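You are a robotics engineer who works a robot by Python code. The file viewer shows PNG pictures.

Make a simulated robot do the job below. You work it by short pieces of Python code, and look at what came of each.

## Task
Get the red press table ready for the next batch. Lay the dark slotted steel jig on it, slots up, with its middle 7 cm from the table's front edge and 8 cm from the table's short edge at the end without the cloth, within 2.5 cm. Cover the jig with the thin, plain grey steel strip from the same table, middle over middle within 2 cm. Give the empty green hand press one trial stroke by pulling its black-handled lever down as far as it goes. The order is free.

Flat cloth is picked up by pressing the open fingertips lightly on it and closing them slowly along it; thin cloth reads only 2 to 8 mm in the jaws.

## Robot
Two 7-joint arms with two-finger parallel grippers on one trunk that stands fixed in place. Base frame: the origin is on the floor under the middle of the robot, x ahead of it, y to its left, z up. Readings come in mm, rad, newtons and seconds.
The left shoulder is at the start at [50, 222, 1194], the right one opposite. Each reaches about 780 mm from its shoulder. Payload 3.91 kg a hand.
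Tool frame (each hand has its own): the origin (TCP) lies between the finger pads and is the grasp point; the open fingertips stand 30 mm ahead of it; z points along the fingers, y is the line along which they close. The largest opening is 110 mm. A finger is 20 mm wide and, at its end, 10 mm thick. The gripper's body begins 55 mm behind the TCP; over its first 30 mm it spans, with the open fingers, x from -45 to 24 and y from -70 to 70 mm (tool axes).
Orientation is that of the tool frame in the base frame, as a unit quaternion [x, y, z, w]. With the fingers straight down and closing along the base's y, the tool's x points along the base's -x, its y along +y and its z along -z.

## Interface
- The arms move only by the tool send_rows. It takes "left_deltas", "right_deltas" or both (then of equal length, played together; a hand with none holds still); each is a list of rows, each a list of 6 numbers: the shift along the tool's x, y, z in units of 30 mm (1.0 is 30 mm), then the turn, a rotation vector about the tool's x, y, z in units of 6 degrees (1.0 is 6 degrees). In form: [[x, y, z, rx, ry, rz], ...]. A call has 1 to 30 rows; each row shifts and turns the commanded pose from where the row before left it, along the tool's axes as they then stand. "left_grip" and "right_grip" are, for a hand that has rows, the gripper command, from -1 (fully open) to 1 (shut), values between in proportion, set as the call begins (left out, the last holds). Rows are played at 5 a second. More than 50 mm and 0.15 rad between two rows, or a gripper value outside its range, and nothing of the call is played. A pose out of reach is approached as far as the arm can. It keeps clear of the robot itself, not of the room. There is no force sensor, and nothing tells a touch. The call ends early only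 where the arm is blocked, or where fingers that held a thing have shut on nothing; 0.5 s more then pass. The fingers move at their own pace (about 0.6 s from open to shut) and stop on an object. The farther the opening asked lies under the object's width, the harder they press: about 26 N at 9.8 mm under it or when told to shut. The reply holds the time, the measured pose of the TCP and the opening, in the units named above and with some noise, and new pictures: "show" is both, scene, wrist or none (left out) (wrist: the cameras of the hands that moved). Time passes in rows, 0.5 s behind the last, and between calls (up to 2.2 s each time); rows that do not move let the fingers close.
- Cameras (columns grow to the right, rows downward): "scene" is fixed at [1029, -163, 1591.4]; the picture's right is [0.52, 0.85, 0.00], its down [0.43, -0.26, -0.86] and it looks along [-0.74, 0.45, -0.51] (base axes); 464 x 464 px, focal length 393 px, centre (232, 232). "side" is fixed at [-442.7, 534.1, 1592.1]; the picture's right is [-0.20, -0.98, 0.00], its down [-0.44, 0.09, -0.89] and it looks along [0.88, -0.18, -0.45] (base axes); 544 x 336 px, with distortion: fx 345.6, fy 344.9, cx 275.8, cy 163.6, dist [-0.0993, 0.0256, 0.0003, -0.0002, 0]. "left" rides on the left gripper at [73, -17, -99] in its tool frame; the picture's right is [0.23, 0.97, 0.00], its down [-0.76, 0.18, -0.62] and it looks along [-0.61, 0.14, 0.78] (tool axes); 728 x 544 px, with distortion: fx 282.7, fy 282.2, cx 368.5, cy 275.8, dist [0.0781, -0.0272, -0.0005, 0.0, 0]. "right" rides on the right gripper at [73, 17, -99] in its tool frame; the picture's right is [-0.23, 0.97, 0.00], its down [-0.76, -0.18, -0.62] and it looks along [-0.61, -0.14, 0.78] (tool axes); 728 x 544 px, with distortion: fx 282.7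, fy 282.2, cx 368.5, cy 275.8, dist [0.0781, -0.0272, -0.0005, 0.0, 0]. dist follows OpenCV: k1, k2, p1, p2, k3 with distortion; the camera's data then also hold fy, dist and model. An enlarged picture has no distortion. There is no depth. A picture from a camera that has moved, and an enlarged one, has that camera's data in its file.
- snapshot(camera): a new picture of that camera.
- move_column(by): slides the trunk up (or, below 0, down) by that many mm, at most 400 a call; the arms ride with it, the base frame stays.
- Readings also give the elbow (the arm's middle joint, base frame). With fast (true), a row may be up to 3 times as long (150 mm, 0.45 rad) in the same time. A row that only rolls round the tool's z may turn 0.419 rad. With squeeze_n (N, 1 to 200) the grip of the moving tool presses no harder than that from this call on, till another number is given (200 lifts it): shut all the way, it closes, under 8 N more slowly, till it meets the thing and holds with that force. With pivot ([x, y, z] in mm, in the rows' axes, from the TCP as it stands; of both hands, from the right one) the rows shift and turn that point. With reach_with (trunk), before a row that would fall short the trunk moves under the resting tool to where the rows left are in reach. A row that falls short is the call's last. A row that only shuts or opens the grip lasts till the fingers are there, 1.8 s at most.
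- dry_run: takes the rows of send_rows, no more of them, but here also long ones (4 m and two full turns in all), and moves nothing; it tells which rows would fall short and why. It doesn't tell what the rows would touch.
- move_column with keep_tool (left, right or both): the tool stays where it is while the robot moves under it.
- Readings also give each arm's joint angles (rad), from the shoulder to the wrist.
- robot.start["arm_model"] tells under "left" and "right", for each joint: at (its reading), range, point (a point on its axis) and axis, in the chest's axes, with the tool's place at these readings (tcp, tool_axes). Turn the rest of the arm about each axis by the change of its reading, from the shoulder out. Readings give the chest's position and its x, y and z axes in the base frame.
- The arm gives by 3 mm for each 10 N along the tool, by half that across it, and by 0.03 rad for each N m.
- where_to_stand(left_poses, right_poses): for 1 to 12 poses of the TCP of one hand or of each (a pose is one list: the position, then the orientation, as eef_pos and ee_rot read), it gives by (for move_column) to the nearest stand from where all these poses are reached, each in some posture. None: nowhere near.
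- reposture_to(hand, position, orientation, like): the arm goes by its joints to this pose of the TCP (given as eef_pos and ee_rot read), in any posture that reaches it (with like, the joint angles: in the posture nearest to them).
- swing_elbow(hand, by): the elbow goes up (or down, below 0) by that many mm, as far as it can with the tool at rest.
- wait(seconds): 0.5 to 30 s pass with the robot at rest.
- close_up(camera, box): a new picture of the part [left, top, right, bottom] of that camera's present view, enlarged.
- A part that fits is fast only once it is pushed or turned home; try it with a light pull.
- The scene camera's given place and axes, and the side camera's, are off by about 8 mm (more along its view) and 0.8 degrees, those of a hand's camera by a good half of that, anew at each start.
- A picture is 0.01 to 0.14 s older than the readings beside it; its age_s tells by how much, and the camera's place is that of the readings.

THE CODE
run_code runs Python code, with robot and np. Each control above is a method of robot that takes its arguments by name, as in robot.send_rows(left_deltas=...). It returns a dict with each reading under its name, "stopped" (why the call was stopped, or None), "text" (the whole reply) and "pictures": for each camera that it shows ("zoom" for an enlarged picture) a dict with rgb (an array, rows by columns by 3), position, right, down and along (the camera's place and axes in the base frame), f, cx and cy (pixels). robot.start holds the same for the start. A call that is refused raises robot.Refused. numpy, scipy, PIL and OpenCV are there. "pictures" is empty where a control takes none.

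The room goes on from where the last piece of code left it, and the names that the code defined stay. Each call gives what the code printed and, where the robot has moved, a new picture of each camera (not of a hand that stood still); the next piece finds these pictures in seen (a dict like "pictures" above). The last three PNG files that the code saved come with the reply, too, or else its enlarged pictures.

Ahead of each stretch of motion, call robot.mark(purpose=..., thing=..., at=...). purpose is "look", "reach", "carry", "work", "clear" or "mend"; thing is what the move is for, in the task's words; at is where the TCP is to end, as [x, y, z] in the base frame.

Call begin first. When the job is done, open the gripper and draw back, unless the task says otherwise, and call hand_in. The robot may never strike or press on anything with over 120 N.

Request:
begin()

```text
The code runs in /workdir/runs/start0.
t: 0.0
left_eef_pos: [320.0, 389.1, 1365.0]
left_ee_rot: [-0.001, 1.0, 0.0, 0.0]
left_width: 110.2
left_joint angles: [0.002, 2.402, 0.417, 1.356, 2.393, -2.011, 0.166]
left_elbow: [67.4, 418.8, 1418.8]
right_eef_pos: [279.9, -0.8, 1364.8]
right_ee_rot: [0.0, 1.0, 0.001, 0.0]
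right_width: 109.8
right_joint angles: [2.417, 0.164, -1.342, 1.349, -0.75, 2.011, -1.66]
right_elbow: [242.2, -252.9, 1420.2]
trunk travel left (down, up): [-436.0, 46.0]
chest position: [-1.0, -0.6, 1194.6]
chest axes: [[1.0, 0.0004, 0.0], [-0.0004, 1.0, 0.0], [0.0, 0.0, 1.0]]
at 0 s; pictures: scene, right, left, side
```

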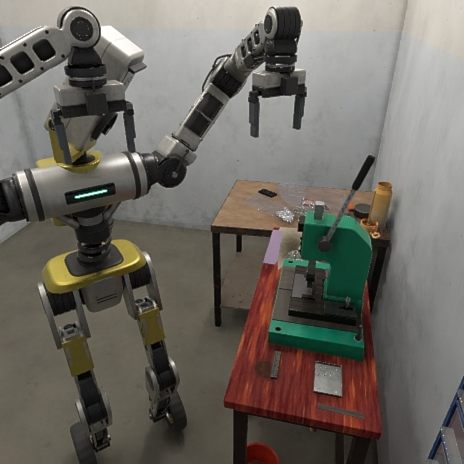

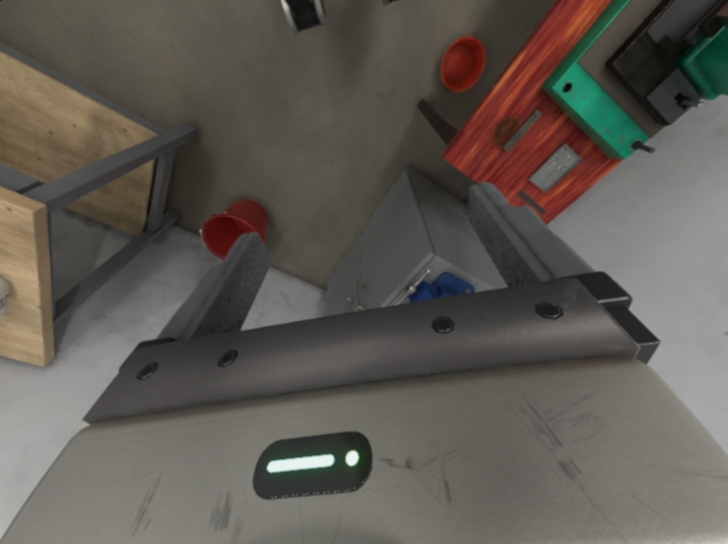

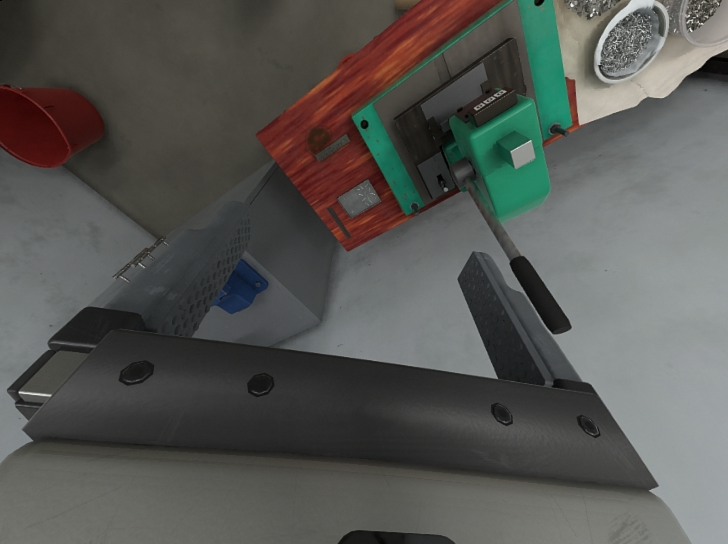

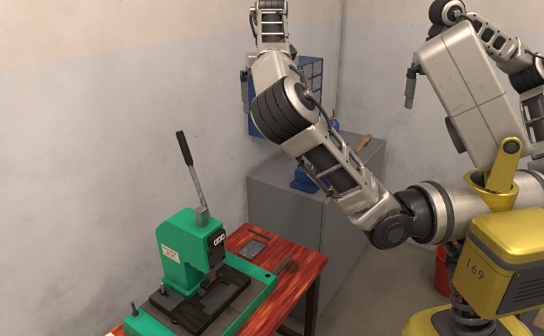

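```python
print(robot.start.keys())
print(robot.start['arm_model'])
for k,v in robot.start['pictures'].items():
    print(k,{a:b for a,b in v.items() if a!='rgb'})
z1=robot.close_up(camera='scene',box=[215,320,395,460])
z2=robot.close_up(camera='side',box=[215,210,335,300])
z3=robot.close_up(camera='left',box=[245,100,425,260])
for z in (z1,z2,z3):
    print({a:b for a,b in z['pictures']['zoom'].items() if a!='rgb'}, z['pictures']['zoom']['rgb'].shape)
```

```text
dict_keys(['stopped', 'text', 't', 'left_eef_pos', 'left_ee_rot', 'left_width', 'left_joint angles', 'left_elbow', 'right_eef_pos', 'right_ee_rot', 'right_width', 'right_joint angles', 'right_elbow', 'trunk travel left (down, up)', 'chest position', 'chest axes', 'pictures', 'arm_model'])
{'left': {'at': [0.00105, 2.4021, 0.41766, 1.3563, 2.39372, -2.0101, 0.16633], 'range': [[-1.15192, 2.96706], [-0.40143, 2.56563], [-2.56563, 2.56563], [0.03491, 2.51327], [-2.86234, 2.86234], [-2.00713, 2.00713], [-3.00197, 3.00197]], 'point': [[50.0, 157.8, 0.0], [50.0, 222.2, 0.0], [49.9, 282.4, 66.0], [68.1, 416.8, 225.4], [146.4, 417.5, 277.8], [321.2, 388.2, 361.1], [321.2, 388.2, 306.1]], 'axis': [[0.0, -1.0, 0.0], [1.0, 0.0, 0.001], [0.0008, -0.6739, -0.7388], [0.4062, 0.6753, -0.6155], [-0.8927, 0.1493, -0.4253], [-0.165, -0.9863, 0.0], [0.0, 0.0, 1.0]], 'slides': [False, False, False, False, False, False, False], 'tcp': [321.2, 388.2, 171.1], 'tool_axes': [[-1.0, -0.0005, 0.0], [-0.0005, 1.0, 0.0], [0.0, 0.0, -1.0]]}, 'right': {'at': [2.41798, 0.16406, -1.34181, 1.34827, -0.75032, 2.00992, -1.66068], 'range': [[-1.15192, 2.96706], [-0.40143, 2.56563], [-2.56563, 2.56563], [0.03491, 2.51327], [-2.86234, 2.86234], [-2.00713, 2.00713], [-3.00197, 3.00197]], 'point': [[50.0, -157.8, 0.0], [50.0, -222.2, 0.0], [108.3, -236.8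, 66.0], [243.1, -251.7, 225.4], [263.6, -176.0, 277.9], [279.4, 0.4, 361.4], [279.4, 0.5, 306.4]], 'axis': [[0.0, -1.0, 0.0], [0.7494, 0.0, -0.6621], [0.6532, -0.1634, 0.7393], [-0.7544, -0.224, 0.617], [0.081, 0.901, 0.4261], [-0.996, 0.0894, 0.0002], [-0.0001, 0.001, -1.0]], 'slides': [False, False, False, False, False, False, False], 'tcp': [279.4, 0.6, 171.4], 'tool_axes': [[-1.0, -0.0003, 0.0001], [-0.0003, 1.0, 0.001], [-0.0001, 0.001, -1.0]]}}
scene {'position': array([1029. , -163. , 1591.4]), 'right': array([0.5195, 0.8544, 0.    ]), 'down': array([ 0.4347, -0.2643, -0.8609]), 'along': array([-0.7356,  0.4473, -0.5087]), 'f': 392.8, 'cx': 232.0, 'cy': 232.0, 'age_s': 0.049}
right {'position': array([ 207. ,   16.3, 1465.3]), 'right': array([0.2272, 0.9738, 0.    ]), 'down': array([ 0.7616, -0.1777,  0.6232]), 'along': array([ 0.6069, -0.1416, -0.7821]), 'f': 282.7, 'cx': 368.5, 'cy': 275.8, 'fy': 282.2, 'dist': array([ 0.0781, -0.0272, -0.0005,  0.    ,  0.    ]), 'model': 'radial', 'age_s': 0.032}
left {'position': array([ 247.5,  370.7, 1464.5]), 'right': array([-2.282e-01,  9.736e-01, -4.000e-04]), 'down': array([0.7607, 0.1786, 0.6239]), 'along': array([ 0.6076,  0.1421, -0.7815]), 'f': 282.7, 'cx': 368.5, 'cy': 275.8, 'fy': 282.2, 'dist': array([ 0.0781, -0.0272, -0.0005,  0.    ,  0.    ]), 'model': 'radial', 'age_s': 0.047}
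side {'position': array([-442.7,  534.1, 1592.1]), 'right': array([-0.1973, -0.9803,  0.    ]), 'down': array([-0.4408,  0.0887, -0.8932]), 'along': array([ 0.8757, -0.1763, -0.4496]), 'f': 345.6, 'cx': 275.8, 'cy': 163.6, 'fy': 344.9, 'dist': array([-0.0993,  0.0256,  0.0003, -0.0002,  0.    ]), 'model': 'radial', 'age_s': 0.035}
{'position': array([1029. , -163. , 1591.4]), 'right': array([0.5195, 0.8544, 0.    ]), 'down': array([ 0.4347, -0.2643, -0.8609]), 'along': array([-0.7356,  0.4473, -0.5087]), 'f': 1012.6, 'cx': 43.8, 'cy': -134.0, 'age_s': 0.049} (464, 464, 3)
{'position': array([-442.7,  534.1, 1592.1]), 'right': array([-0.1973, -0.9803,  0.    ]), 'down': array([-0.4408,  0.0887, -0.8932]), 'along': array([ 0.8757, -0.1763, -0.4496]), 'f': 1242.8, 'cx': 274.9, 'cy': -167.6, 'age_s': 0.035} (333, 544, 3)
{'position': array([ 247.5,  370.7, 1464.5]), 'right': array([-2.282e-01,  9.736e-01, -4.000e-04]), 'down': array([0.7607, 0.1786, 0.6239]), 'along': array([ 0.6076,  0.1421, -0.7815]), 'f': 984.2, 'cx': 477.8, 'cy': 597.0, 'age_s': 0.047} (543, 728, 3)
at 0 s; pictures: 002_zoom.png, 003_zoom.png, 004_zoom.png
```

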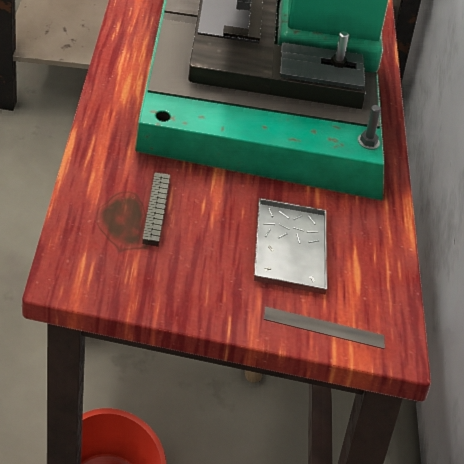

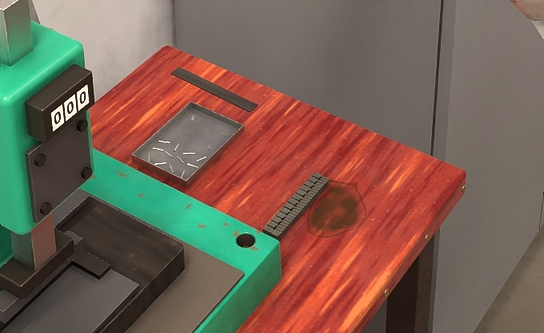

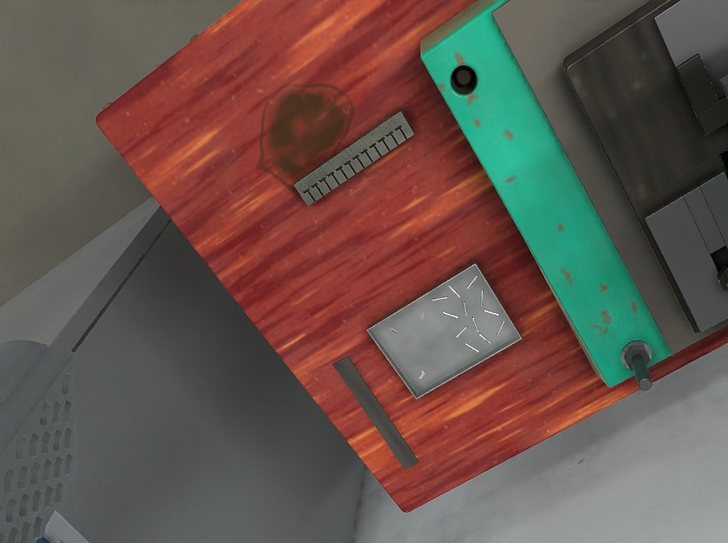

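```python
import cv2
from PIL import Image
from scipy.spatial.transform import Rotation as Rot
def ray(p,uv):
    u,v=uv
    fx=p['f']; fy=p.get('fy',fx)
    if 'dist' in p and p['dist'] is not None:
        K=np.array([[fx,0,p['cx']],[0,fy,p['cy']],[0,0,1.]])
        x,y=cv2.undistortPoints(np.array([[[u,v]]],float),K,np.array(p['dist'],float))[0,0]
    else:
        x=(u-p['cx'])/fx; y=(v-p['cy'])/fy
    d=x*np.array(p['right'])+y*np.array(p['down'])+np.array(p['along'])
    return np.array(p['position'],float), d/np.linalg.norm(d)
def proj(p,X):
    X=np.atleast_2d(np.array(X,float))-np.array(p['position'])
    c=np.stack([X@np.array(p['right']),X@np.array(p['down']),X@np.array(p['along'])],1)
    fx=p['f']; fy=p.get('fy',fx)
    K=np.array([[fx,0,p['cx']],[0,fy,p['cy']],[0,0,1.]])
    d=np.array(p['dist'],float) if p.get('dist') is not None else np.zeros(5)
    o,_=cv2.projectPoints(c,np.zeros(3),np.zeros(3),K,d)
    return o[:,0,:].squeeze()
def tri(*obs):
    A=np.zeros((3,3));b=np.zeros(3);R=[]
    for p,uv in obs:
        o,d=ray(p,uv);M=np.eye(3)-np.outer(d,d);A+=M;b+=M@o;R.append((o,M))
    X=np.linalg.solve(A,b)
    return X,[float(np.linalg.norm(M@(X-o))) for o,M in R]
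def onz(p,uv,z):
    o,d=ray(p,uv);return o+d*(z-o[2])/d[2]
def zoom(cam,box):
    return robot.close_up(camera=cam,box=box)['pictures']['zoom']
np.set_printoptions(precision=3,suppress=True,linewidth=150)
Zs=z1['pictures']['zoom'];Zd=z2['pictures']['zoom'];Zl=z3['pictures']['zoom']
Zr=zoom('right',[430,70,630,230])
a=zoom('left',[300,120,370,172])
b=zoom('left',[312,195,372,250])
for z in (Zr,a,b):print({a:b for a,b in z.items() if a!='rgb'}, z['rgb'].shape)
Zl_jig,Zl_strip=a,b
```

```text
{'position': array([ 207. ,   16.3, 1465.3]), 'right': array([0.227, 0.974, 0.   ]), 'down': array([ 0.762, -0.178,  0.623]), 'along': array([ 0.607, -0.142, -0.782]), 'f': 987.7, 'cx': -176.8, 'cy': 695.7, 'age_s': 0.032} (543, 728, 3)
{'position': array([ 247.5,  370.7, 1464.5]), 'right': array([-0.228,  0.974, -0.   ]), 'down': array([0.761, 0.179, 0.624]), 'along': array([ 0.608,  0.142, -0.781]), 'f': 2982.2, 'cx': 712.0, 'cy': 1617.9, 'age_s': 0.047} (543, 728, 3)
{'position': array([ 247.5,  370.7, 1464.5]), 'right': array([-0.228,  0.974, -0.   ]), 'down': array([0.761, 0.179, 0.624]), 'along': array([ 0.608,  0.142, -0.781]), 'f': 2806.0, 'cx': 625.9, 'cy': 798.0, 'age_s': 0.047} (543, 728, 3)
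at 0 s; pictures: 005_zoom.png, 006_zoom.png, 007_zoom.png
```

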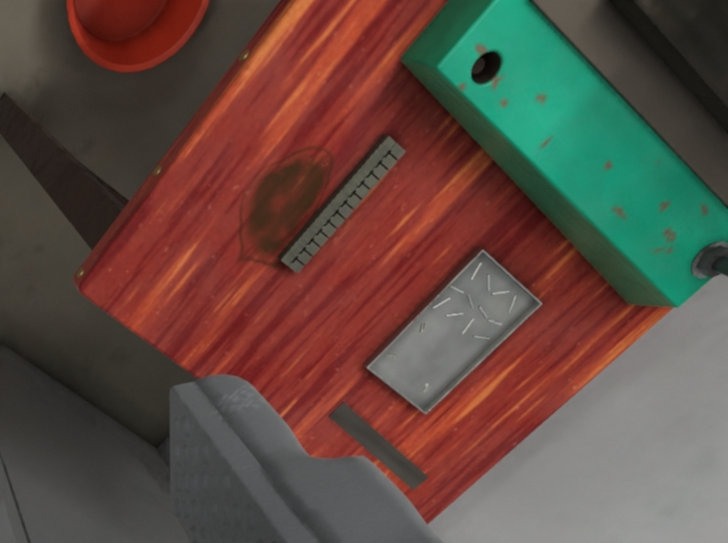

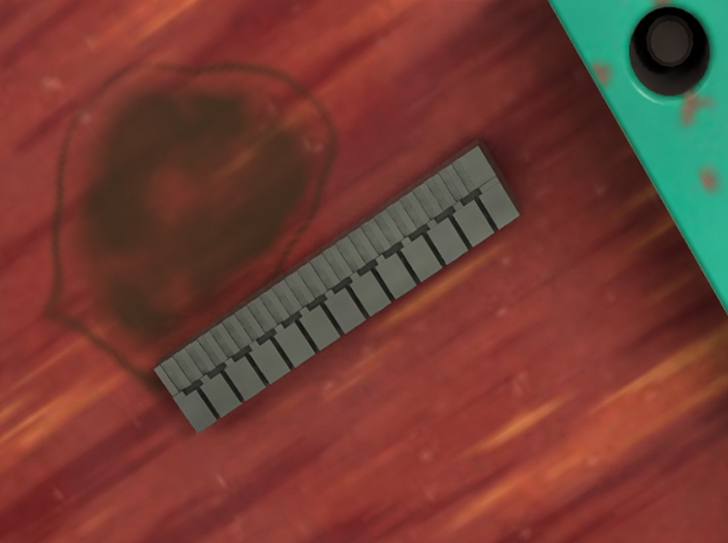

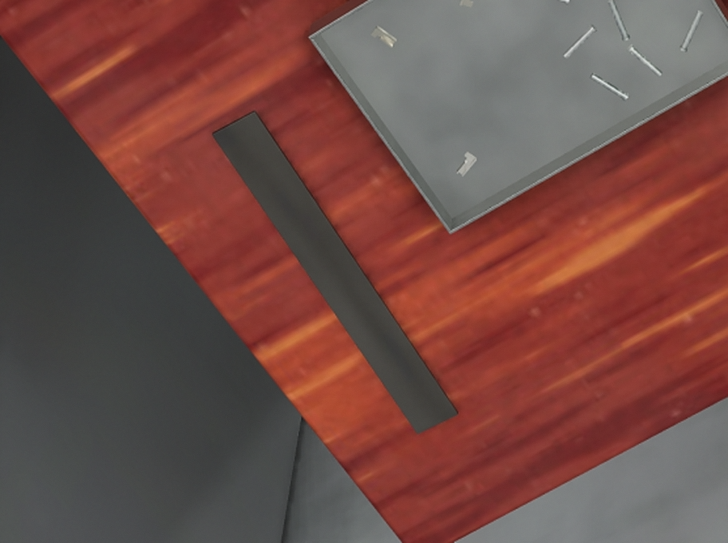

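```python
Ps=zoom('scene',[255,145,395,325])
Pd=zoom('side',[110,120,290,336])
Pl=zoom('left',[400,70,620,350])
```

```text
at 0 s; pictures: 008_zoom.png, 009_zoom.png, 010_zoom.png
```

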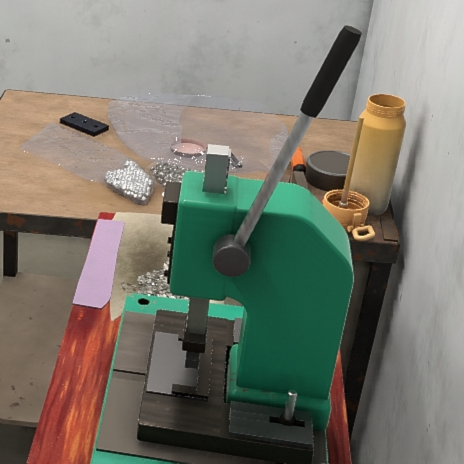

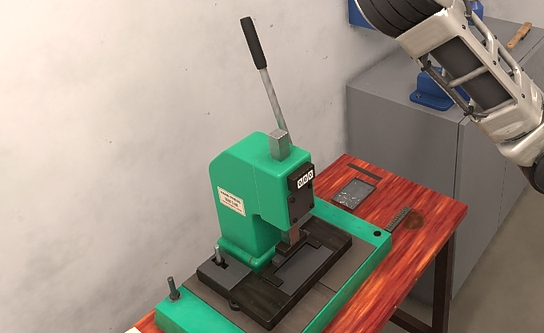

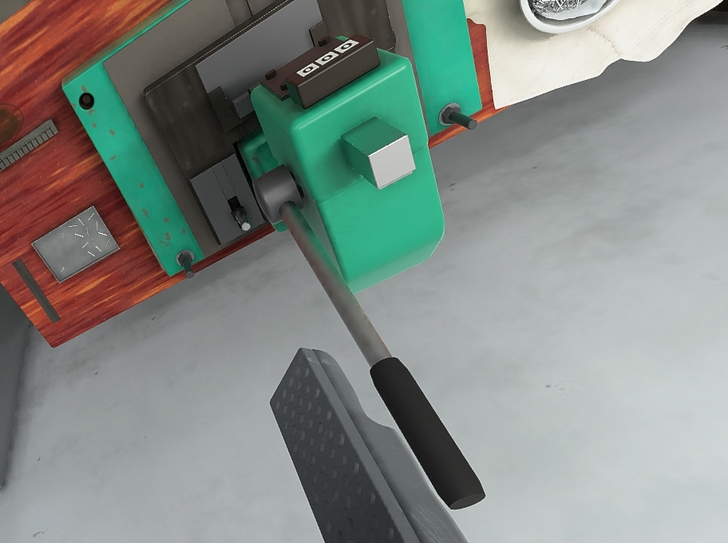

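```python
from scipy.optimize import least_squares
obs={
'trayA':[('l',Zl,(367,330)),('r',Zr,(366,367)),('s',Zs,(255,276)),('d',Zd,(244,125))],
'trayB':[('l',Zl,(476,264)),('r',Zr,(482,250)),('s',Zs,(259,199)),('d',Zd,(187,181))],
'trayC':[('l',Zl,(522,339)),('r',Zr,(543,302)),('s',Zs,(326,209)),('d',Zd,(132,153))],
'trayD':[('l',Zl,(416,399)),('r',Zr,(425,413)),('s',Zs,(327,288)),('d',Zd,(191,102))],
'st1':[('l',Zl_strip,(213,132)),('r',Zr,(330,415)),('s',Zs,(263,319)),('d',Zd,(258,105))],
'st2':[('l',Zl_strip,(255,111)),('r',Zr,(343,403)),('s',Zs,(265,307)),('d',Zd,(250,112))],
'st3':[('l',Zl_strip,(458,413)),('r',Zr,(427,478)),('s',Zs,(384,335)),('d',Zd,(170,73))],
'st4':[('l',Zl_strip,(418,433)),('r',Zr,(413,489)),('s',Zs,(385,348)),('d',Zd,(178,67))],
'j1':[('l',Zl_jig,(154,369)),('r',Zr,(281,260)),('s',Zs,(143,239)),('d',Zd,(329,178))],
'j2':[('l',Zl_jig,(198,433)),('r',Zr,(297,273)),('s',Zs,(159,241)),('d',Zd,(316,172))],
'j3':[('l',Zl_jig,(520,214)),('r',Zr,(406,151)),('s',Zs,(170,175)),('d',Zd,(263,227))],
'j4':[('l',Zl_jig,(478,146)),('r',Zr,(390,136)),('s',Zs,(155,173)),('d',Zd,(277,233))],
'hole':[('l',Zl,(463,79)),('r',Zr,(486,67)),('s',Zs,(163,116)),('d',Zd,(245,240))],
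'tabFR':[('l',Zl,(96,119)),('r',Zr,(77,290)),('s',Zs,(22,303)),('d',Zd,(467,171))],
'tabBR':[('l',Zl,(405,513)),('s',Zs,(430,385)),('d',Zd,(166,45))],
'levtip':[('l',Pl,(467,500)),('s',Ps,(353,30)),('d',Pd,(245,18))],
'levh0':[('l',Pl,(384,366)),('s',Ps,(309,112)),('d',Pd,(262,67))],
'ramtop':[('l',Pl,(392,162)),('s',Ps,(218,150)),('d',Pd,(279,133))],
}
sig={'l':(4.5,0.45),'r':(4.5,0.45),'s':(8,0.8),'d':(8,0.8)}
def corr(p,c):
    q=dict(p);R=Rot.from_rotvec(np.radians(c[3:6])).as_matrix()
    q['position']=np.array(p['position'])+c[:3]
    for k in('right','down','along'):q[k]=R@np.array(p[k])
    return q
def bundle(obs):
    names=list(obs);cams=list(sig)
    X0=np.array([tri(*[(p,uv) for _,p,uv in obs[n]])[0] for n in names])
    def res(x):
        C={c:x[6*i:6*i+6] for i,c in enumerate(cams)};X=x[24:].reshape(-1,3);r=[]
        for c in cams:r+=list(C[c][:3]/sig[c][0]*1.5)+list(C[c][3:]/sig[c][1]*1.5)
        for n,Xi in zip(names,X):
            for c,p,uv in obs[n]:
                r+=list((proj(corr(p,C[c]),Xi)-uv)/(max(1.0,p['f']/1000)*(2.5 if n[:3] in('lev','tab') else 1)))
        return np.array(r)
    s=least_squares(res,np.r_[np.zeros(24),X0.ravel()],loss='soft_l1')
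    return {c:s.x[6*i:6*i+6] for i,c in enumerate(cams)},dict(zip(names,s.x[24:].reshape(-1,3))),dict(zip(names,X0)),s
C,X,X0,s=bundle(obs)
print(C,np.abs(s.fun[24:]).max(),s.fun[24:].std())
for n in X:print(n,X[n],X0[n])
```

```text
{'l': array([-0.465,  0.293, -2.864,  0.062,  0.334,  0.166]), 'r': array([-0.023, -0.069,  3.258,  0.247, -0.391,  0.153]), 's': array([ 0.01 , -1.603,  1.418, -0.154,  0.498, -0.483]), 'd': array([ 1.58 ,  0.841, -1.911, -0.051,  0.003, -0.188])} 1.3495262725515431 0.38715896058405597
trayA [570.359 360.324 729.918] [573.537 359.469 725.471]
trayB [500.161 430.68  730.304] [502.747 429.955 725.27 ]
trayC [548.425 479.77  732.103] [551.312 479.396 727.49 ]
trayD [618.931 409.275 730.805] [622.03  408.846 726.495]
st1 [607.257 338.597 723.64 ] [610.639 337.655 719.227]
st2 [598.857 348.74  723.248] [602.091 347.921 718.685]
st3 [681.585 423.102 723.538] [684.859 422.978 719.546]
st4 [690.931 413.32  723.153] [694.176 413.014 719.328]
j1 [475.088 292.168 730.549] [478.207 290.894 725.294]
j2 [486.72  303.879 731.092] [489.614 302.5   725.958]
j3 [422.036 369.081 731.329] [424.847 368.084 725.778]
j4 [410.335 357.35  731.621] [413.421 356.278 725.898]
hole [374.664 393.272 766.897] [376.955 392.746 761.403]
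tabFR [466.717 151.671 719.792] [470.031 149.444 715.052]
tabBR [737.286 421.62  720.96 ] [742.366 421.925 721.104]
levtip [ 421.175  613.603 1264.753] [ 421.704  612.835 1265.307]
levh0 [ 401.681  593.341 1176.933] [ 403.348  593.187 1176.769]
ramtop [ 303.212  573.959 1099.844] [ 305.319  573.209 1097.654]
at 0 s; pictures: none, as the robot has not moved
```

```python
Hs=zoom('scene',[285,215,365,295])
Hd=zoom('side',[170,235,260,305])
Hl=zoom('left',[425,135,525,210])
```

```text
at 0 s; pictures: 011_zoom.png, 012_zoom.png, 013_zoom.png
```

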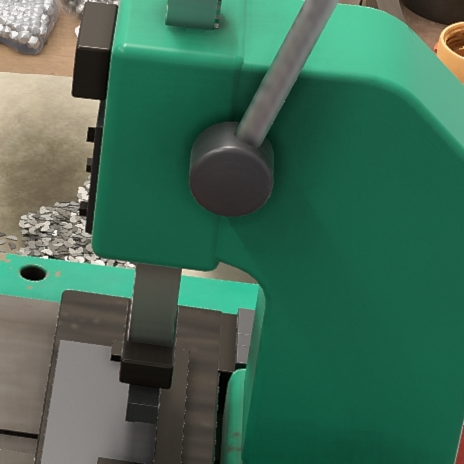

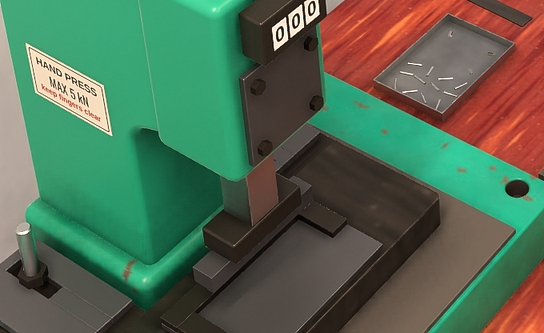

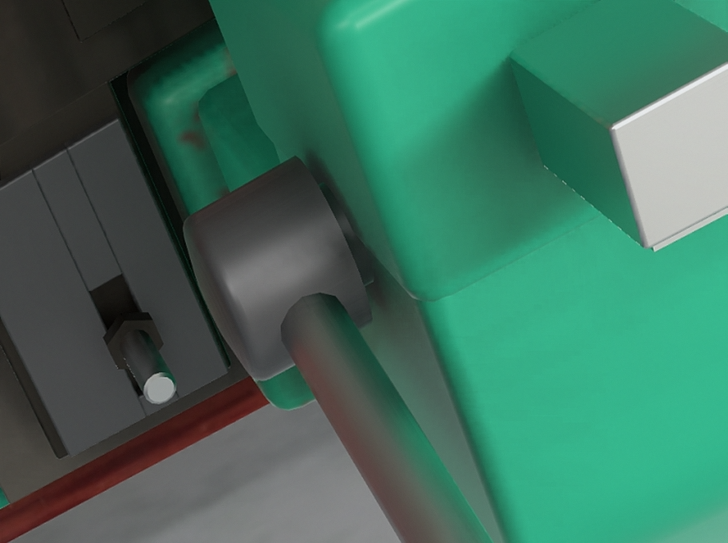

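```python
cs=lambda p:corr(p,C['s']); cd=lambda p:corr(p,C['d']); cl=lambda p:corr(p,C['l']); cr=lambda p:corr(p,C['r'])
root=tri((cs(Hs),(250,139)),(cl(Hl),(318,325)));print('root',root)
print('hubface',tri((cs(Hs),(231,181)),(cl(Hl),(222,300))))
# base plate edges for press heading
for n,p,uv in [('b1',cl(Zl),(420,55)),('b2',cl(Zl),(610,387))]:
    print(n,onz(p,uv,766.5))
for n,p,uv in [('b1',cs(Zs),(138,123)),('b2',cs(Zs),(384,167))]:
    print(n,onz(p,uv,766.5))
# table edges
for n,p,uvs in [('front l',cl(Zl),[(110,104),(250,0)]),('short l',cl(Zl),[(103,132),(395,503)]),('front r',cr(Zr),[(83,272),(283,0)]),('short r',cr(Zr),[(88,302),(195,378)]),('front s',cs(Zs),[(25,290),(108,0)]),('short s',cs(Zs),[(28,306),(425,388)]),('short d',cd(Zd),[(170,46),(462,168)])]:
    P=[onz(p,uv,722) for uv in uvs];d=P[1]-P[0];print(n,P,np.degrees(np.arctan2(d[1],d[0])))
Ts=zoom('scene',[335,145,395,205])
Td=zoom('side',[155,122,225,177])
Tl=zoom('left',[480,235,610,345])
```

```text
root (array([ 367.022,  559.237, 1018.396]), [0.5108154052295574, 0.5108154052294089])
hubface (array([ 371.755,  543.89 , 1001.694]), [0.29087973571191955, 0.29087973571181525])
b1 [367.737 363.808 766.5  ]
b2 [556.848 550.648 766.5  ]
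b1 [367.244 363.818 766.5  ]
b2 [559.899 547.674 766.5  ]
front l [array([453.772, 162.382, 722.   ]), array([369.824, 250.123, 722.   ])] 133.73401478839142
short l [array([473.179, 157.743, 722.   ]), array([728.113, 410.979, 722.   ])] 44.80857850003306
front r [array([454.281, 156.229, 722.   ]), array([319.376, 287.545, 722.   ])] 135.77245970682313
short r [array([476.433, 158.479, 722.   ]), array([552.973, 235.675, 722.   ])] 45.24449468920693
front s [array([457.233, 160.717, 722.   ]), array([118.328, 497.743, 722.   ])] 135.15921865300797
short s [array([474.328, 153.92 , 722.   ]), array([737.154, 414.576, 722.   ])] 44.76238099173448
short d [array([734.005, 417.581, 722.   ]), array([471.542, 154.101, 722.   ])] -134.8892136750255
at 0 s; pictures: 014_zoom.png, 015_zoom.png, 016_zoom.png
```

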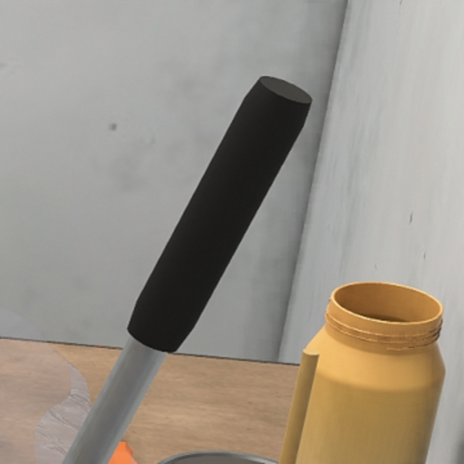

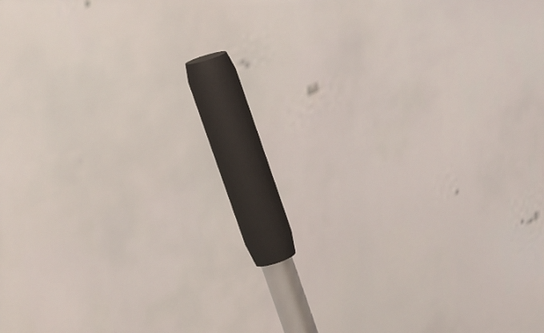

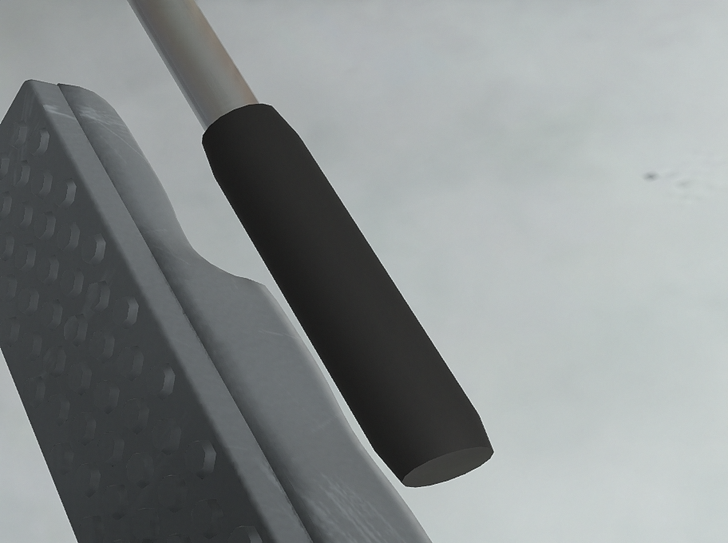

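```python
obs['levtip']=[('l',Tl,(448,467)),('s',Ts,(286,90)),('d',Td,(206,57))]
obs['levh0']=[('l',Tl,(238,126)),('s',Ts,(152,337)),('d',Td,(276,259))]
obs['root']=[('s',Hs,(250,139)),('l',Hl,(318,325))]
C,X,X0,s=bundle(obs)
print(C,np.abs(s.fun[24:]).max(),s.fun[24:].std())
eb=np.array([1,1,0])/2**.5; el=np.array([-1,1,0])/2**.5; ez=np.array([0,0,1.])
B=np.stack([eb,el,ez])
for n in X:print(n,X[n],B@X[n])
d=X['levtip']-X['root'];d/=np.linalg.norm(d);print(B@d,np.degrees(np.arccos(d[2])))
# hub face centre on ray at several l
o,r=ray(cs(Hs),(231,181))
for l in (115,120,125):
    P=o+r*(l-o@el)/(r@el);print(B@P, 41.5/Hs['f']*((P-o)@Hs['along']))
print('handle dia',72/Ts['f']*((X['levh0']-Ts['position'])@Ts['along'])*np.cos(np.radians(28)))
print(robot.dry_run(left_deltas=[[0,0,1,0,0,0]]))
```

```text
{'l': array([-0.592,  0.243, -2.919,  0.077,  0.347,  0.172]), 'r': array([-0.051,  0.008,  3.242,  0.253, -0.366,  0.145]), 's': array([ 0.261, -1.667,  1.75 , -0.176,  0.522, -0.508]), 'd': array([ 1.837,  0.811, -2.17 , -0.053,  0.018, -0.176])} 1.3451810881213646 0.3827008000825451
trayA [570.137 360.499 729.636] [ 658.059 -148.236  729.636]
trayB [499.92  430.861 730.077] [658.161 -48.832 730.077]
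trayC [548.227 479.981 731.812] [727.052 -48.257 731.812]
trayD [618.746 409.468 730.466] [ 727.057 -147.982  730.466]
st1 [607.044 338.769 723.33 ] [ 668.79  -189.699  723.33 ]
st2 [598.644 348.914 722.94 ] [ 670.024 -176.586  722.94 ]
st3 [681.445 423.309 723.134] [ 781.18  -182.53   723.134]
st4 [690.791 413.523 722.743] [ 780.868 -196.058  722.743]
j1 [474.815 292.326 730.373] [ 542.451 -129.04   730.373]
j2 [486.451 304.035 730.905] [ 558.958 -128.987  730.905]
j3 [421.763 369.245 731.184] [559.327 -37.135 731.184]
j4 [410.059 357.513 731.485] [542.755 -37.156 731.485]
hole [374.397 393.434 766.785] [542.938  13.461 766.785]
tabFR [466.416 151.818 719.651] [ 437.157 -222.454  719.651]
tabBR [737.184 421.823 720.505] [ 819.542 -222.994  720.505]
levtip [ 421.44   613.977 1265.206] [ 732.15   136.145 1265.206]
levh0 [ 401.459  593.566 1176.32 ] [ 703.589  135.841 1176.32 ]
ramtop [ 303.039  574.159 1099.742] [ 620.273  191.711 1099.742]
root [ 366.964  559.722 1018.356] [ 655.266  136.3   1018.356]
[ 0.297 -0.001  0.955] 17.299885150905087
[ 647.68   115.    1006.182] 19.91805590934131
[ 647.869  120.    1003.122] 20.021878580288355
[ 648.058  125.    1000.063] 20.12570125123541
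handle dia 21.1603881566564
{'stopped': None, 'text': 'every row is in reach', 'every row is in reach': '', 'pictures': {}}
at 0 s; pictures: scene, side
```

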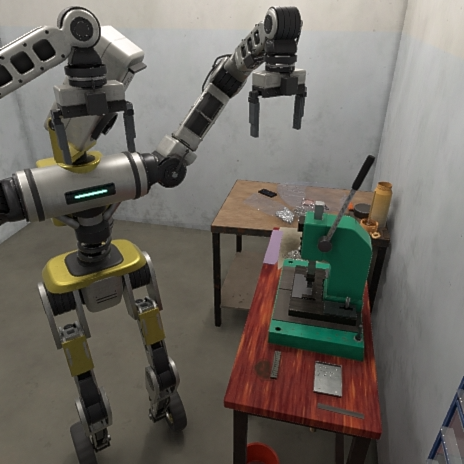

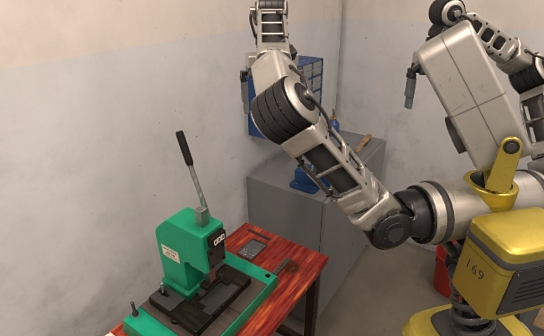

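```python
AM=robot.start['arm_model']['left']
q_at=np.array(AM['at']);PT=np.array(AM['point']);AX=np.array(AM['axis']);AX/=np.linalg.norm(AX,axis=1)[:,None]
LIM=np.array(AM['range']);T0=np.array(AM['tcp']);R0=np.array(AM['tool_axes']).T
def rod(a,t):
    K=np.array([[0,-a[2],a[1]],[a[2],0,-a[0]],[-a[1],a[0],0]]);return np.eye(3)+np.sin(t)*K+(1-np.cos(t))*K@K
def fk(q,h):
    R=np.eye(3);t=np.array([-1,-.6,h]);P=[];A=[]
    for i in range(7):
        P.append(R@PT[i]+t);A.append(R@AX[i])
        Ri=rod(AX[i],q[i]-q_at[i]);t=t+R@(PT[i]-Ri@PT[i]);R=R@Ri
    return R@T0+t,R@R0,np.array(P),np.array(A)
def ik(p,R,q,h,it=60,null=0.05):
    q=q.copy();mid=LIM.mean(1);hw=(LIM[:,1]-LIM[:,0])/2
    for k in range(it):
        t,Rt,P,A=fk(q,h)
        e=np.r_[(p-t)/300,Rot.from_matrix(R@Rt.T).as_rotvec()]
        J=np.vstack([np.cross(A,t-P).T/300,A.T])
        Ji=J.T@np.linalg.inv(J@J.T+1e-4*np.eye(6))
        dq=Ji@e
        if k<it-6: dq+=(np.eye(7)-Ji@J)*1@(-null*8*((q-mid)/hw)**7/hw)
        m=np.abs(dq).max()
        if m>.3:dq*=.3/m
        q=np.clip(q+dq,LIM[:,0],LIM[:,1])
    t,Rt,P,A=fk(q,h)
    err=np.linalg.norm(p-t)+300*np.linalg.norm(Rot.from_matrix(R@Rt.T).as_rotvec())
    return q,err,np.minimum(q-LIM[:,0],LIM[:,1]-q).min(),P
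HUB=649*eb+136*el+1000*ez; A0=17.3
def lev(th):
    a=np.radians(A0-th);u=np.sin(a)*eb+np.cos(a)*ez;t=-np.cos(a)*eb+np.sin(a)*ez;return u,t
def gpose(th,phi,beta,flip,r=232):
    u,t=lev(th);ph=np.radians(phi);be=np.radians(beta)
    n=-np.cos(ph)*t-np.sin(ph)*el
    z=np.cos(be)*n-np.sin(be)*u;y=np.cross(u,n)*flip;x=np.cross(y,z)
    return HUB+r*u,np.stack([x,y,z],1)
import time;t0=time.time()
rng=np.random.default_rng(0)
def best(p,R,h,n=6):
    out=[]
    for i in range(n):
        q0=q_at if i==0 else LIM.mean(1)+(rng.random(7)-.5)*(LIM[:,1]-LIM[:,0])*.8
        q,e,m,P=ik(p,R,q0,h,it=40)
        if e<1:out.append((m,q,P))
    return sorted(out,key=lambda a:-a[0])
S=np.array([49,221.6,1194.6])
for phi in (-120,-90,-60,60,75,90,105,120,135,150,180):
    for beta in (0,20,40,60):
        ds=[np.linalg.norm((lambda p,R:p-190*R[:,2])(*gpose(th,phi,beta,1))-S) for th in (0,30,60,90,110,130)]
        p,R=gpose(107,phi,beta,1)
        print(phi,beta,np.round(ds),np.round(p-190*R[:,2]))
```

```text
-120 0 [635. 524. 402. 306. 290. 323.] [ 315.  275. 1096.]
-120 20 [650. 513. 361. 246. 242. 306.] [ 262.  236. 1091.]
-120 40 [654. 494. 315. 181. 205. 305.] [ 202.  216. 1075.]
-120 60 [647. 468. 267. 120. 189. 320.] [ 141.  217. 1050.]
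-90 0 [556. 444. 349. 320. 353. 414.] [ 333.  257. 1001.]
-90 20 [577. 436. 305. 262. 311. 396.] [ 279.  219. 1002.]
-90 40 [596. 429. 263. 199. 270. 380.] [ 215.  202. 1002.]
-90 60 [610. 425. 227. 137. 236. 369.] [ 150.  208. 1002.]
-60 0 [465. 348. 289. 336. 407. 489.] [315. 274. 906.]
-60 20 [495. 345. 240. 280. 368. 470.] [262. 235. 912.]
-60 40 [532. 355. 199. 218. 324. 443.] [201. 215. 929.]
-60 60 [570. 378. 180. 154. 277. 412.] [140. 216. 955.]
60 0 [474. 361. 305. 349. 419. 499.] [ 82. 507. 906.]
60 20 [504. 357. 257. 295. 380. 479.] [ 43. 454. 912.]
60 40 [539. 365. 216. 233. 334. 451.] [ 23. 394. 929.]
60 60 [574. 384. 193. 168. 285. 418.] [ 24. 333. 955.]
75 0 [520. 410. 335. 343. 395. 465.] [ 69. 521. 952.]
75 20 [545. 403. 290. 288. 355. 446.] [ 31. 467. 955.]
75 40 [571. 402. 248. 227. 311. 423.] [ 13. 404. 964.]
75 60 [594. 408. 216. 162. 268. 398.] [ 17. 339. 977.]
90 0 [565. 456. 364. 336. 367. 426.] [  64.  525. 1001.]
90 20 [586. 447. 321. 280. 326. 408.] [  27.  471. 1002.]
90 40 [602. 439. 278. 218. 284. 390.] [   9.  408. 1002.]
90 60 [614. 431. 238. 155. 247. 376.] [  15.  342. 1002.]
105 0 [607. 497. 390. 329. 337. 383.] [  69.  521. 1050.]
105 20 [623. 487. 349. 272. 294. 365.] [  31.  467. 1048.]
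105 40 [633. 472. 304. 209. 254. 354.] [  13.  404. 1040.]
105 60 [633. 454. 259. 147. 225. 351.] [  18.  340. 1027.]
120 0 [643. 533. 413. 321. 305. 337.] [  83.  508. 1096.]
120 20 [656. 521. 373. 263. 259. 320.] [  44.  455. 1091.]
120 40 [659. 501. 326. 200. 221. 316.] [  23.  394. 1075.]
120 60 [651. 473. 276. 138. 201. 327.] [  24.  333. 1050.]
135 0 [672. 561. 431. 313. 274. 291.] [ 104.  487. 1136.]
135 20 [683. 548. 392. 254. 225. 274.] [  64.  435. 1128.]
135 40 [681. 524. 343. 190. 188. 279.] [  40.  378. 1105.]
135 60 [665. 489. 289. 129. 177. 304.] [  35.  322. 1069.]
150 0 [693. 582. 444. 307. 247. 249.] [ 132.  459. 1166.]
150 20 [703. 568. 405. 247. 193. 232.] [  90.  409. 1156.]
150 40 [697. 541. 356. 182. 156. 246.] [  61.  357. 1128.]
150 60 [676. 501. 299. 120. 156. 285.] [  49.  309. 1084.]
180 0 [709. 597. 452. 298. 218. 203.] [ 199.  392. 1191.]
180 20 [717. 582. 414. 237. 156. 185.] [ 153.  346. 1180.]
180 40 [709. 553. 364. 171. 118. 211.] [ 113.  305. 1147.]
180 60 [684. 510. 305. 109. 132. 266.] [  83.  275. 1097.]
at 0 s; pictures: none, as the robot has not moved
```

```python
t0=time.time()
for phi,beta in [(90,0),(90,15),(75,0),(75,20),(60,20),(-90,0),(-75,15),(-60,20)]:
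    for flip in (1,-1):
        h=1194.6
        sols=best(*gpose(0,phi,beta,flip),h,n=5)
        if not sols: print(phi,beta,flip,'none');continue
        seen_=[]
        for m,q,P in sols:
            if any(np.abs(q-s_).max()<.5 for s_ in seen_):continue
            seen_.append(q);q0=q.copy();ms=[];Es=[]
            for th in range(0,131,10):
                q,e,m,P=ik(*gpose(th,phi,beta,flip),q,h,it=20)
                ms.append(round(m,2) if e<1 else -1)
                if th in(0,60,110):Es.append(np.round(P[3]));q1=q.copy()
            print(phi,beta,flip,'cam dir u' ,round(gpose(0,phi,beta,flip)[1][:,0]@lev(0)[0],1),np.round(q0,2),np.round(q1,2),'\n    ',np.array(ms),Es)
print(time.time()-t0)
```

```text
2.18 -1.39  2.39] [-0.54  0.15  1.06  1.8   2.38 -1.71  0.06] 
     [0.61 0.62 0.63 0.62 0.61 0.52 0.45 0.42 0.42 0.37 0.33 0.29 0.26 0.22] [array([  77.,  506., 1109.]), array([ -3., 364., 938.]), array([-91., 284., 939.])]
75 0 -1 cam dir u 1.0 [ 2.51  0.79  2.11  1.1  -1.52 -1.78  1.37] [ 2.59  1.36  2.09  1.8  -2.28 -1.83 -1.69] 
     [0.25 0.22 0.17 0.12 0.08 0.04 0.02 0.01 0.02 0.06 0.11 0.18 0.25 0.28] [array([ 171.,  446., 1349.]), array([ 110.,  429., 1400.]), array([  82.,  516., 1228.])]
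75 20 1 cam dir u -0.9 [-0.44  1.61  0.82  0.9  -0.69  1.49  2.28] [-0.57 -0.08  1.13  1.98 -0.84  1.47  0.09] 
     [0.52 0.51 0.52 0.57 0.55 0.39 0.27 0.2  0.2  0.26 0.3  0.32 0.39 0.42] [array([  72.,  519., 1213.]), array([-53., 380., 963.]), array([-105.,  215.,  939.])]
75 20 1 cam dir u -0.9 [ 2.14  1.54 -1.71  0.9  -0.73  1.5   2.29] [ 0.83  1.81 -2.32  1.98  0.96  1.61 -1.67] 
     [ 0.5   0.65  0.65  0.48  0.32  0.14 -1.   -1.   -1.    0.17  0.24  0.24  0.21  0.14] [array([  74.,  519., 1207.]), array([-165.,  401., 1090.]), array([  -3.,  514., 1223.])]
75 20 1 cam dir u -0.9 [ 0.76  1.41 -0.    0.9   2.08 -1.63 -0.75] [-0.31 -0.17  1.36  1.98  2.13 -1.69 -2.89] 
     [ 0.39  0.4   0.42  0.47  0.53  0.39  0.27  0.2   0.2   0.26  0.26  0.11 -1.   -1.  ] [array([  95.,  516., 1176.]), array([-35., 378., 955.]), array([-37., 190., 911.])]
75 20 1 cam dir u -0.9 [ 0.77  1.37  0.08  0.9  -1.15  1.67  2.41] [-0.57 -0.08  1.14  1.98 -0.84  1.47  0.09] 
     [0.41 0.42 0.46 0.52 0.55 0.39 0.27 0.2  0.2  0.26 0.3  0.32 0.39 0.42] [array([  91.,  517., 1180.]), array([-51., 380., 962.]), array([-105.,  215.,  939.])]
75 20 1 cam dir u -0.9 [2.47 0.75 2.07 0.9  1.38 1.78 1.52] [ 2.59  1.39  1.99  1.98  1.11  1.86 -1.82] 
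     [0.24 0.27 0.26 0.24 0.21 0.18 0.15 0.12 0.1  0.1  0.11 0.15 0.2  0.25] [array([ 182.,  439., 1350.]), array([ 138.,  376., 1434.]), array([  75.,  518., 1221.])]
75 20 -1 cam dir u 0.9 [-0.11  1.63  0.44  0.9   2.51 -1.47  2.26] [-0.5  -0.11  1.2   1.98  2.25 -1.53  0.14] 
     [0.36 0.44 0.46 0.51 0.55 0.39 0.27 0.2  0.2  0.26 0.28 0.29 0.35 0.34] [array([  70.,  518., 1216.]), array([-42., 379., 958.]), array([-87., 206., 929.])]
75 20 -1 cam dir u 0.9 [-0.36  2.22 -0.73  0.9  -2.32 -1.53  1.64] [ 0.43  1.75 -2.    1.98 -2.12 -1.7  -1.73] 
     [ 0.34  0.24  0.17  0.12  0.07  0.02 -1.    0.03  0.18  0.26  0.38  0.3   0.21  0.15] [array([ 124.,  466., 1349.]), array([-127.,  401., 1356.]), array([  26.,  518., 1224.])]
60 20 1 cam dir u -0.9 [ 0.27  1.32  0.62  1.21  1.76 -1.52 -0.44] [-0.21 -0.23  1.38  1.87  2.25 -1.74 -2.86] 
     [ 0.52  0.5   0.53  0.54  0.36  0.23  0.14  0.12  0.18  0.19  0.16  0.14 -1.   -1.  ] [array([  77.,  514., 1143.]), array([-19., 328., 924.]), array([ -7., 174., 905.])]
60 20 1 cam dir u -0.9 [ 0.11  2.18 -0.69  1.21  0.33  1.04  1.9 ] [ 0.5   1.59 -2.07  1.87  1.03  1.95 -1.71] 
     [ 0.41  0.35  0.29  0.22  0.13  0.02 -1.   -1.    0.15  0.28  0.25  0.06  0.    0.  ] [array([  42.,  477., 1349.]), array([-187.,  400., 1157.]), array([  47.,  520., 1179.])]
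60 20 -1 cam dir u 0.9 [ 0.99  1.76 -0.73  1.21  2.42 -1.15  2.49] [ 2.16  2.57 -2.53  1.84  2.86 -1.31 -0.59] 
     [ 0.48  0.43  0.5   0.36  0.2   0.01 -1.   -1.   -1.   -1.   -1.   -1.   -1.   -1.  ] [array([  24.,  517., 1224.]), array([-160.,  400., 1079.]), array([-144.,  393., 1046.])]
60 20 -1 cam dir u 0.9 [ 2.14  1.68 -1.62  1.21  2.13 -1.28  2.61] [ 2.16  2.57 -2.53  1.84  2.86 -1.31 -0.59] 
     [ 0.4   0.41  0.47  0.38  0.2   0.01 -1.   -1.   -1.   -1.   -1.   -1.   -1.   -1.  ] [array([  39.,  520., 1189.]), array([-159.,  400., 1077.]), array([-144.,  393., 1046.])]
60 20 -1 cam dir u 0.9 [ 0.07  2.21 -0.71  1.21  0.41  1.06 -1.28] [ 2.27  2.57 -2.35  1.99 -0.44  1.23 -3.  ] 
     [ 0.4   0.35  0.29  0.23  0.14  0.02 -1.   -1.   -1.   -1.   -1.   -1.   -1.   -1.  ] [array([  44.,  475., 1353.]), array([-185.,  400., 1145.]), array([-126.,  396., 1027.])]
60 20 -1 cam dir u 0.9 [-0.13  2.34 -0.83  1.21 -2.38 -1.16  1.68] [ 0.4   1.59 -1.98  1.87 -2.11 -1.95 -1.71] 
     [ 0.22  0.16  0.12  0.08  0.04 -1.   -1.    0.1   0.17  0.29  0.2   0.06  0.    0.  ] [array([  90.,  444., 1389.]), array([-156.,  400., 1317.]), array([  47.,  520., 1179.])]
-90 0 1 cam dir u -1.0 [ 1.34  0.18  0.84  0.79  0.73  1.6  -2.2 ] [ 0.04 -0.27  0.32  1.99  1.15  1.91 -0.33] 
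     [0.43 0.42 0.33 0.3  0.32 0.33 0.31 0.28 0.22 0.17 0.12 0.1  0.09 0.11] [array([ 337.,  285., 1147.]), array([226., 201., 956.]), array([ 79., 149., 907.])]
-90 0 -1 cam dir u 1.0 [1.49 0.1  1.25 0.79 0.3  1.51 1.09] [ 0.03 -0.24  0.3   1.99  1.17  1.94  2.8 ] 
     [ 0.5   0.34  0.24  0.24  0.3   0.33  0.31  0.28  0.22  0.16  0.11  0.07 -1.   -1.  ] [array([ 343.,  269., 1177.]), array([226., 203., 955.]), array([ 76., 157., 905.])]
-75 15 1 cam dir u -1.0 [ 1.37  0.11  0.81  1.03 -2.08 -1.51  0.69] [-0.2  -0.12  0.12  1.99 -2.01 -1.86  2.82] 
     [ 0.48  0.43  0.39  0.38  0.38  0.36  0.25  0.19  0.19  0.25  0.22  0.15 -1.   -1.  ] [array([ 339.,  272., 1148.]), array([186., 214., 930.]), array([  9., 188., 901.])]
-75 15 1 cam dir u -1.0 [ 1.67 -0.04  1.41  1.03  0.41  1.28 -2.2 ] [-0.2  -0.18  0.16  1.99  1.1   1.8  -0.3 ] 
     [0.36 0.18 0.07 0.16 0.31 0.35 0.25 0.19 0.19 0.25 0.25 0.2  0.17 0.14] [array([ 345.,  230., 1231.]), array([187., 210., 930.]), array([ 11., 171., 903.])]
-75 15 1 cam dir u -1.0 [-0.84  2.47  0.27  1.03  1.36 -1.91  1.67] [-1.15  2.57  0.25  2.28  1.67 -1.91  3.  ] 
     [ 0.1   0.06  0.03  0.   -1.   -1.   -1.   -1.   -1.   -1.   -1.   -1.   -1.   -1.  ] [array([ 237.,  403., 1338.]), array([ 188.,  383., 1404.]), array([ 287.,  380., 1279.])]
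-75 15 -1 cam dir u 1.0 [1.36 0.12 0.78 1.03 1.1  1.53 0.68] [-0.2  -0.13  0.13  1.99  1.13  1.85  2.82] 
     [ 0.5   0.39  0.35  0.35  0.36  0.36  0.25  0.19  0.19  0.25  0.23  0.16 -1.   -1.  ] [array([ 341.,  267., 1152.]), array([187., 212., 930.]), array([  9., 186., 901.])]
-75 15 -1 cam dir u 1.0 [-0.84  2.47  0.27  1.03  1.36 -1.91 -1.47] [-1.15  2.57  0.28  2.02  1.91 -2.01  1.96] 
     [ 0.1   0.06  0.03  0.   -1.   -1.   -1.   -1.   -1.   -1.   -1.   -1.   -1.   -1.  ] [array([ 237.,  403., 1338.]), array([ 190.,  383., 1402.]), array([ 288.,  379., 1280.])]
-60 20 1 cam dir u -0.9 [ 1.33  0.08  0.74  1.27 -1.76 -1.45  0.39] [-0.31 -0.03  0.08  1.92 -2.12 -1.83  2.8 ] 
     [ 0.48  0.4   0.38  0.39  0.31  0.16  0.08  0.06  0.11  0.23  0.28  0.18 -1.   -1.  ] [array([ 340.,  258., 1139.]), array([138., 228., 910.]), array([-22., 213., 905.])]
-60 20 1 cam dir u -0.9 [-0.62  2.36  0.27  1.27  1.32 -1.77  1.64] [-1.15  2.57  0.27  2.32  1.48 -2.01  3.  ] 
     [ 0.2   0.19  0.15  0.09  0.01 -1.   -1.   -1.   -1.   -1.   -1.   -1.   -1.   -1.  ] [array([ 191.,  427., 1359.]), array([ 195.,  382., 1399.]), array([ 288.,  379., 1280.])]
-60 20 1 cam dir u -0.9 [-0.62  2.38  0.25  1.27 -1.8   1.76 -1.5 ] [-1.15  2.57  0.23  1.95 -1.2   2.01  1.92] 
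     [ 0.19  0.19  0.16  0.1   0.03 -1.   -1.   -1.   -1.   -1.   -1.   -1.   -1.   -1.  ] [array([ 191.,  425., 1361.]), array([ 192.,  383., 1401.]), array([ 287.,  380., 1279.])]
-60 20 -1 cam dir u 0.9 [ 1.49 -0.05  1.03  1.27  1.08  1.25  0.46] [-0.31 -0.05  0.09  1.92  1.02  1.82  2.81] 
     [ 0.37  0.29  0.32  0.36  0.31  0.16  0.08  0.06  0.11  0.23  0.3   0.19 -1.   -1.  ] [array([ 347.,  228., 1174.]), array([138., 227., 910.]), array([-22., 209., 905.])]
-60 20 -1 cam dir u 0.9 [ 1.84 -0.15  1.58  1.27  0.44  0.99  0.76] [-0.31 -0.05  0.09  1.92  1.02  1.82  2.81] 
     [ 0.25  0.08 -1.    0.14  0.31  0.16  0.08  0.06  0.11  0.23  0.3   0.19 -1.   -1.  ] [array([ 336.,  197., 1271.]), array([138., 226., 910.]), array([-22., 209., 905.])]
-60 20 -1 cam dir u 0.9 [-0.62  2.36  0.28  1.27  1.32 -1.78 -1.5 ] [-1.15  2.57  0.23  1.95  1.94 -2.01  1.92] 
     [ 0.2   0.2   0.15  0.1   0.03 -1.   -1.   -1.   -1.   -1.   -1.   -1.   -1.   -1.  ] [array([ 191.,  427., 1359.]), array([ 192.,  383., 1401.]), array([ 287.,  380., 1279.])]
4.855223178863525
at 0 s; pictures: none, as the robot has not moved
```

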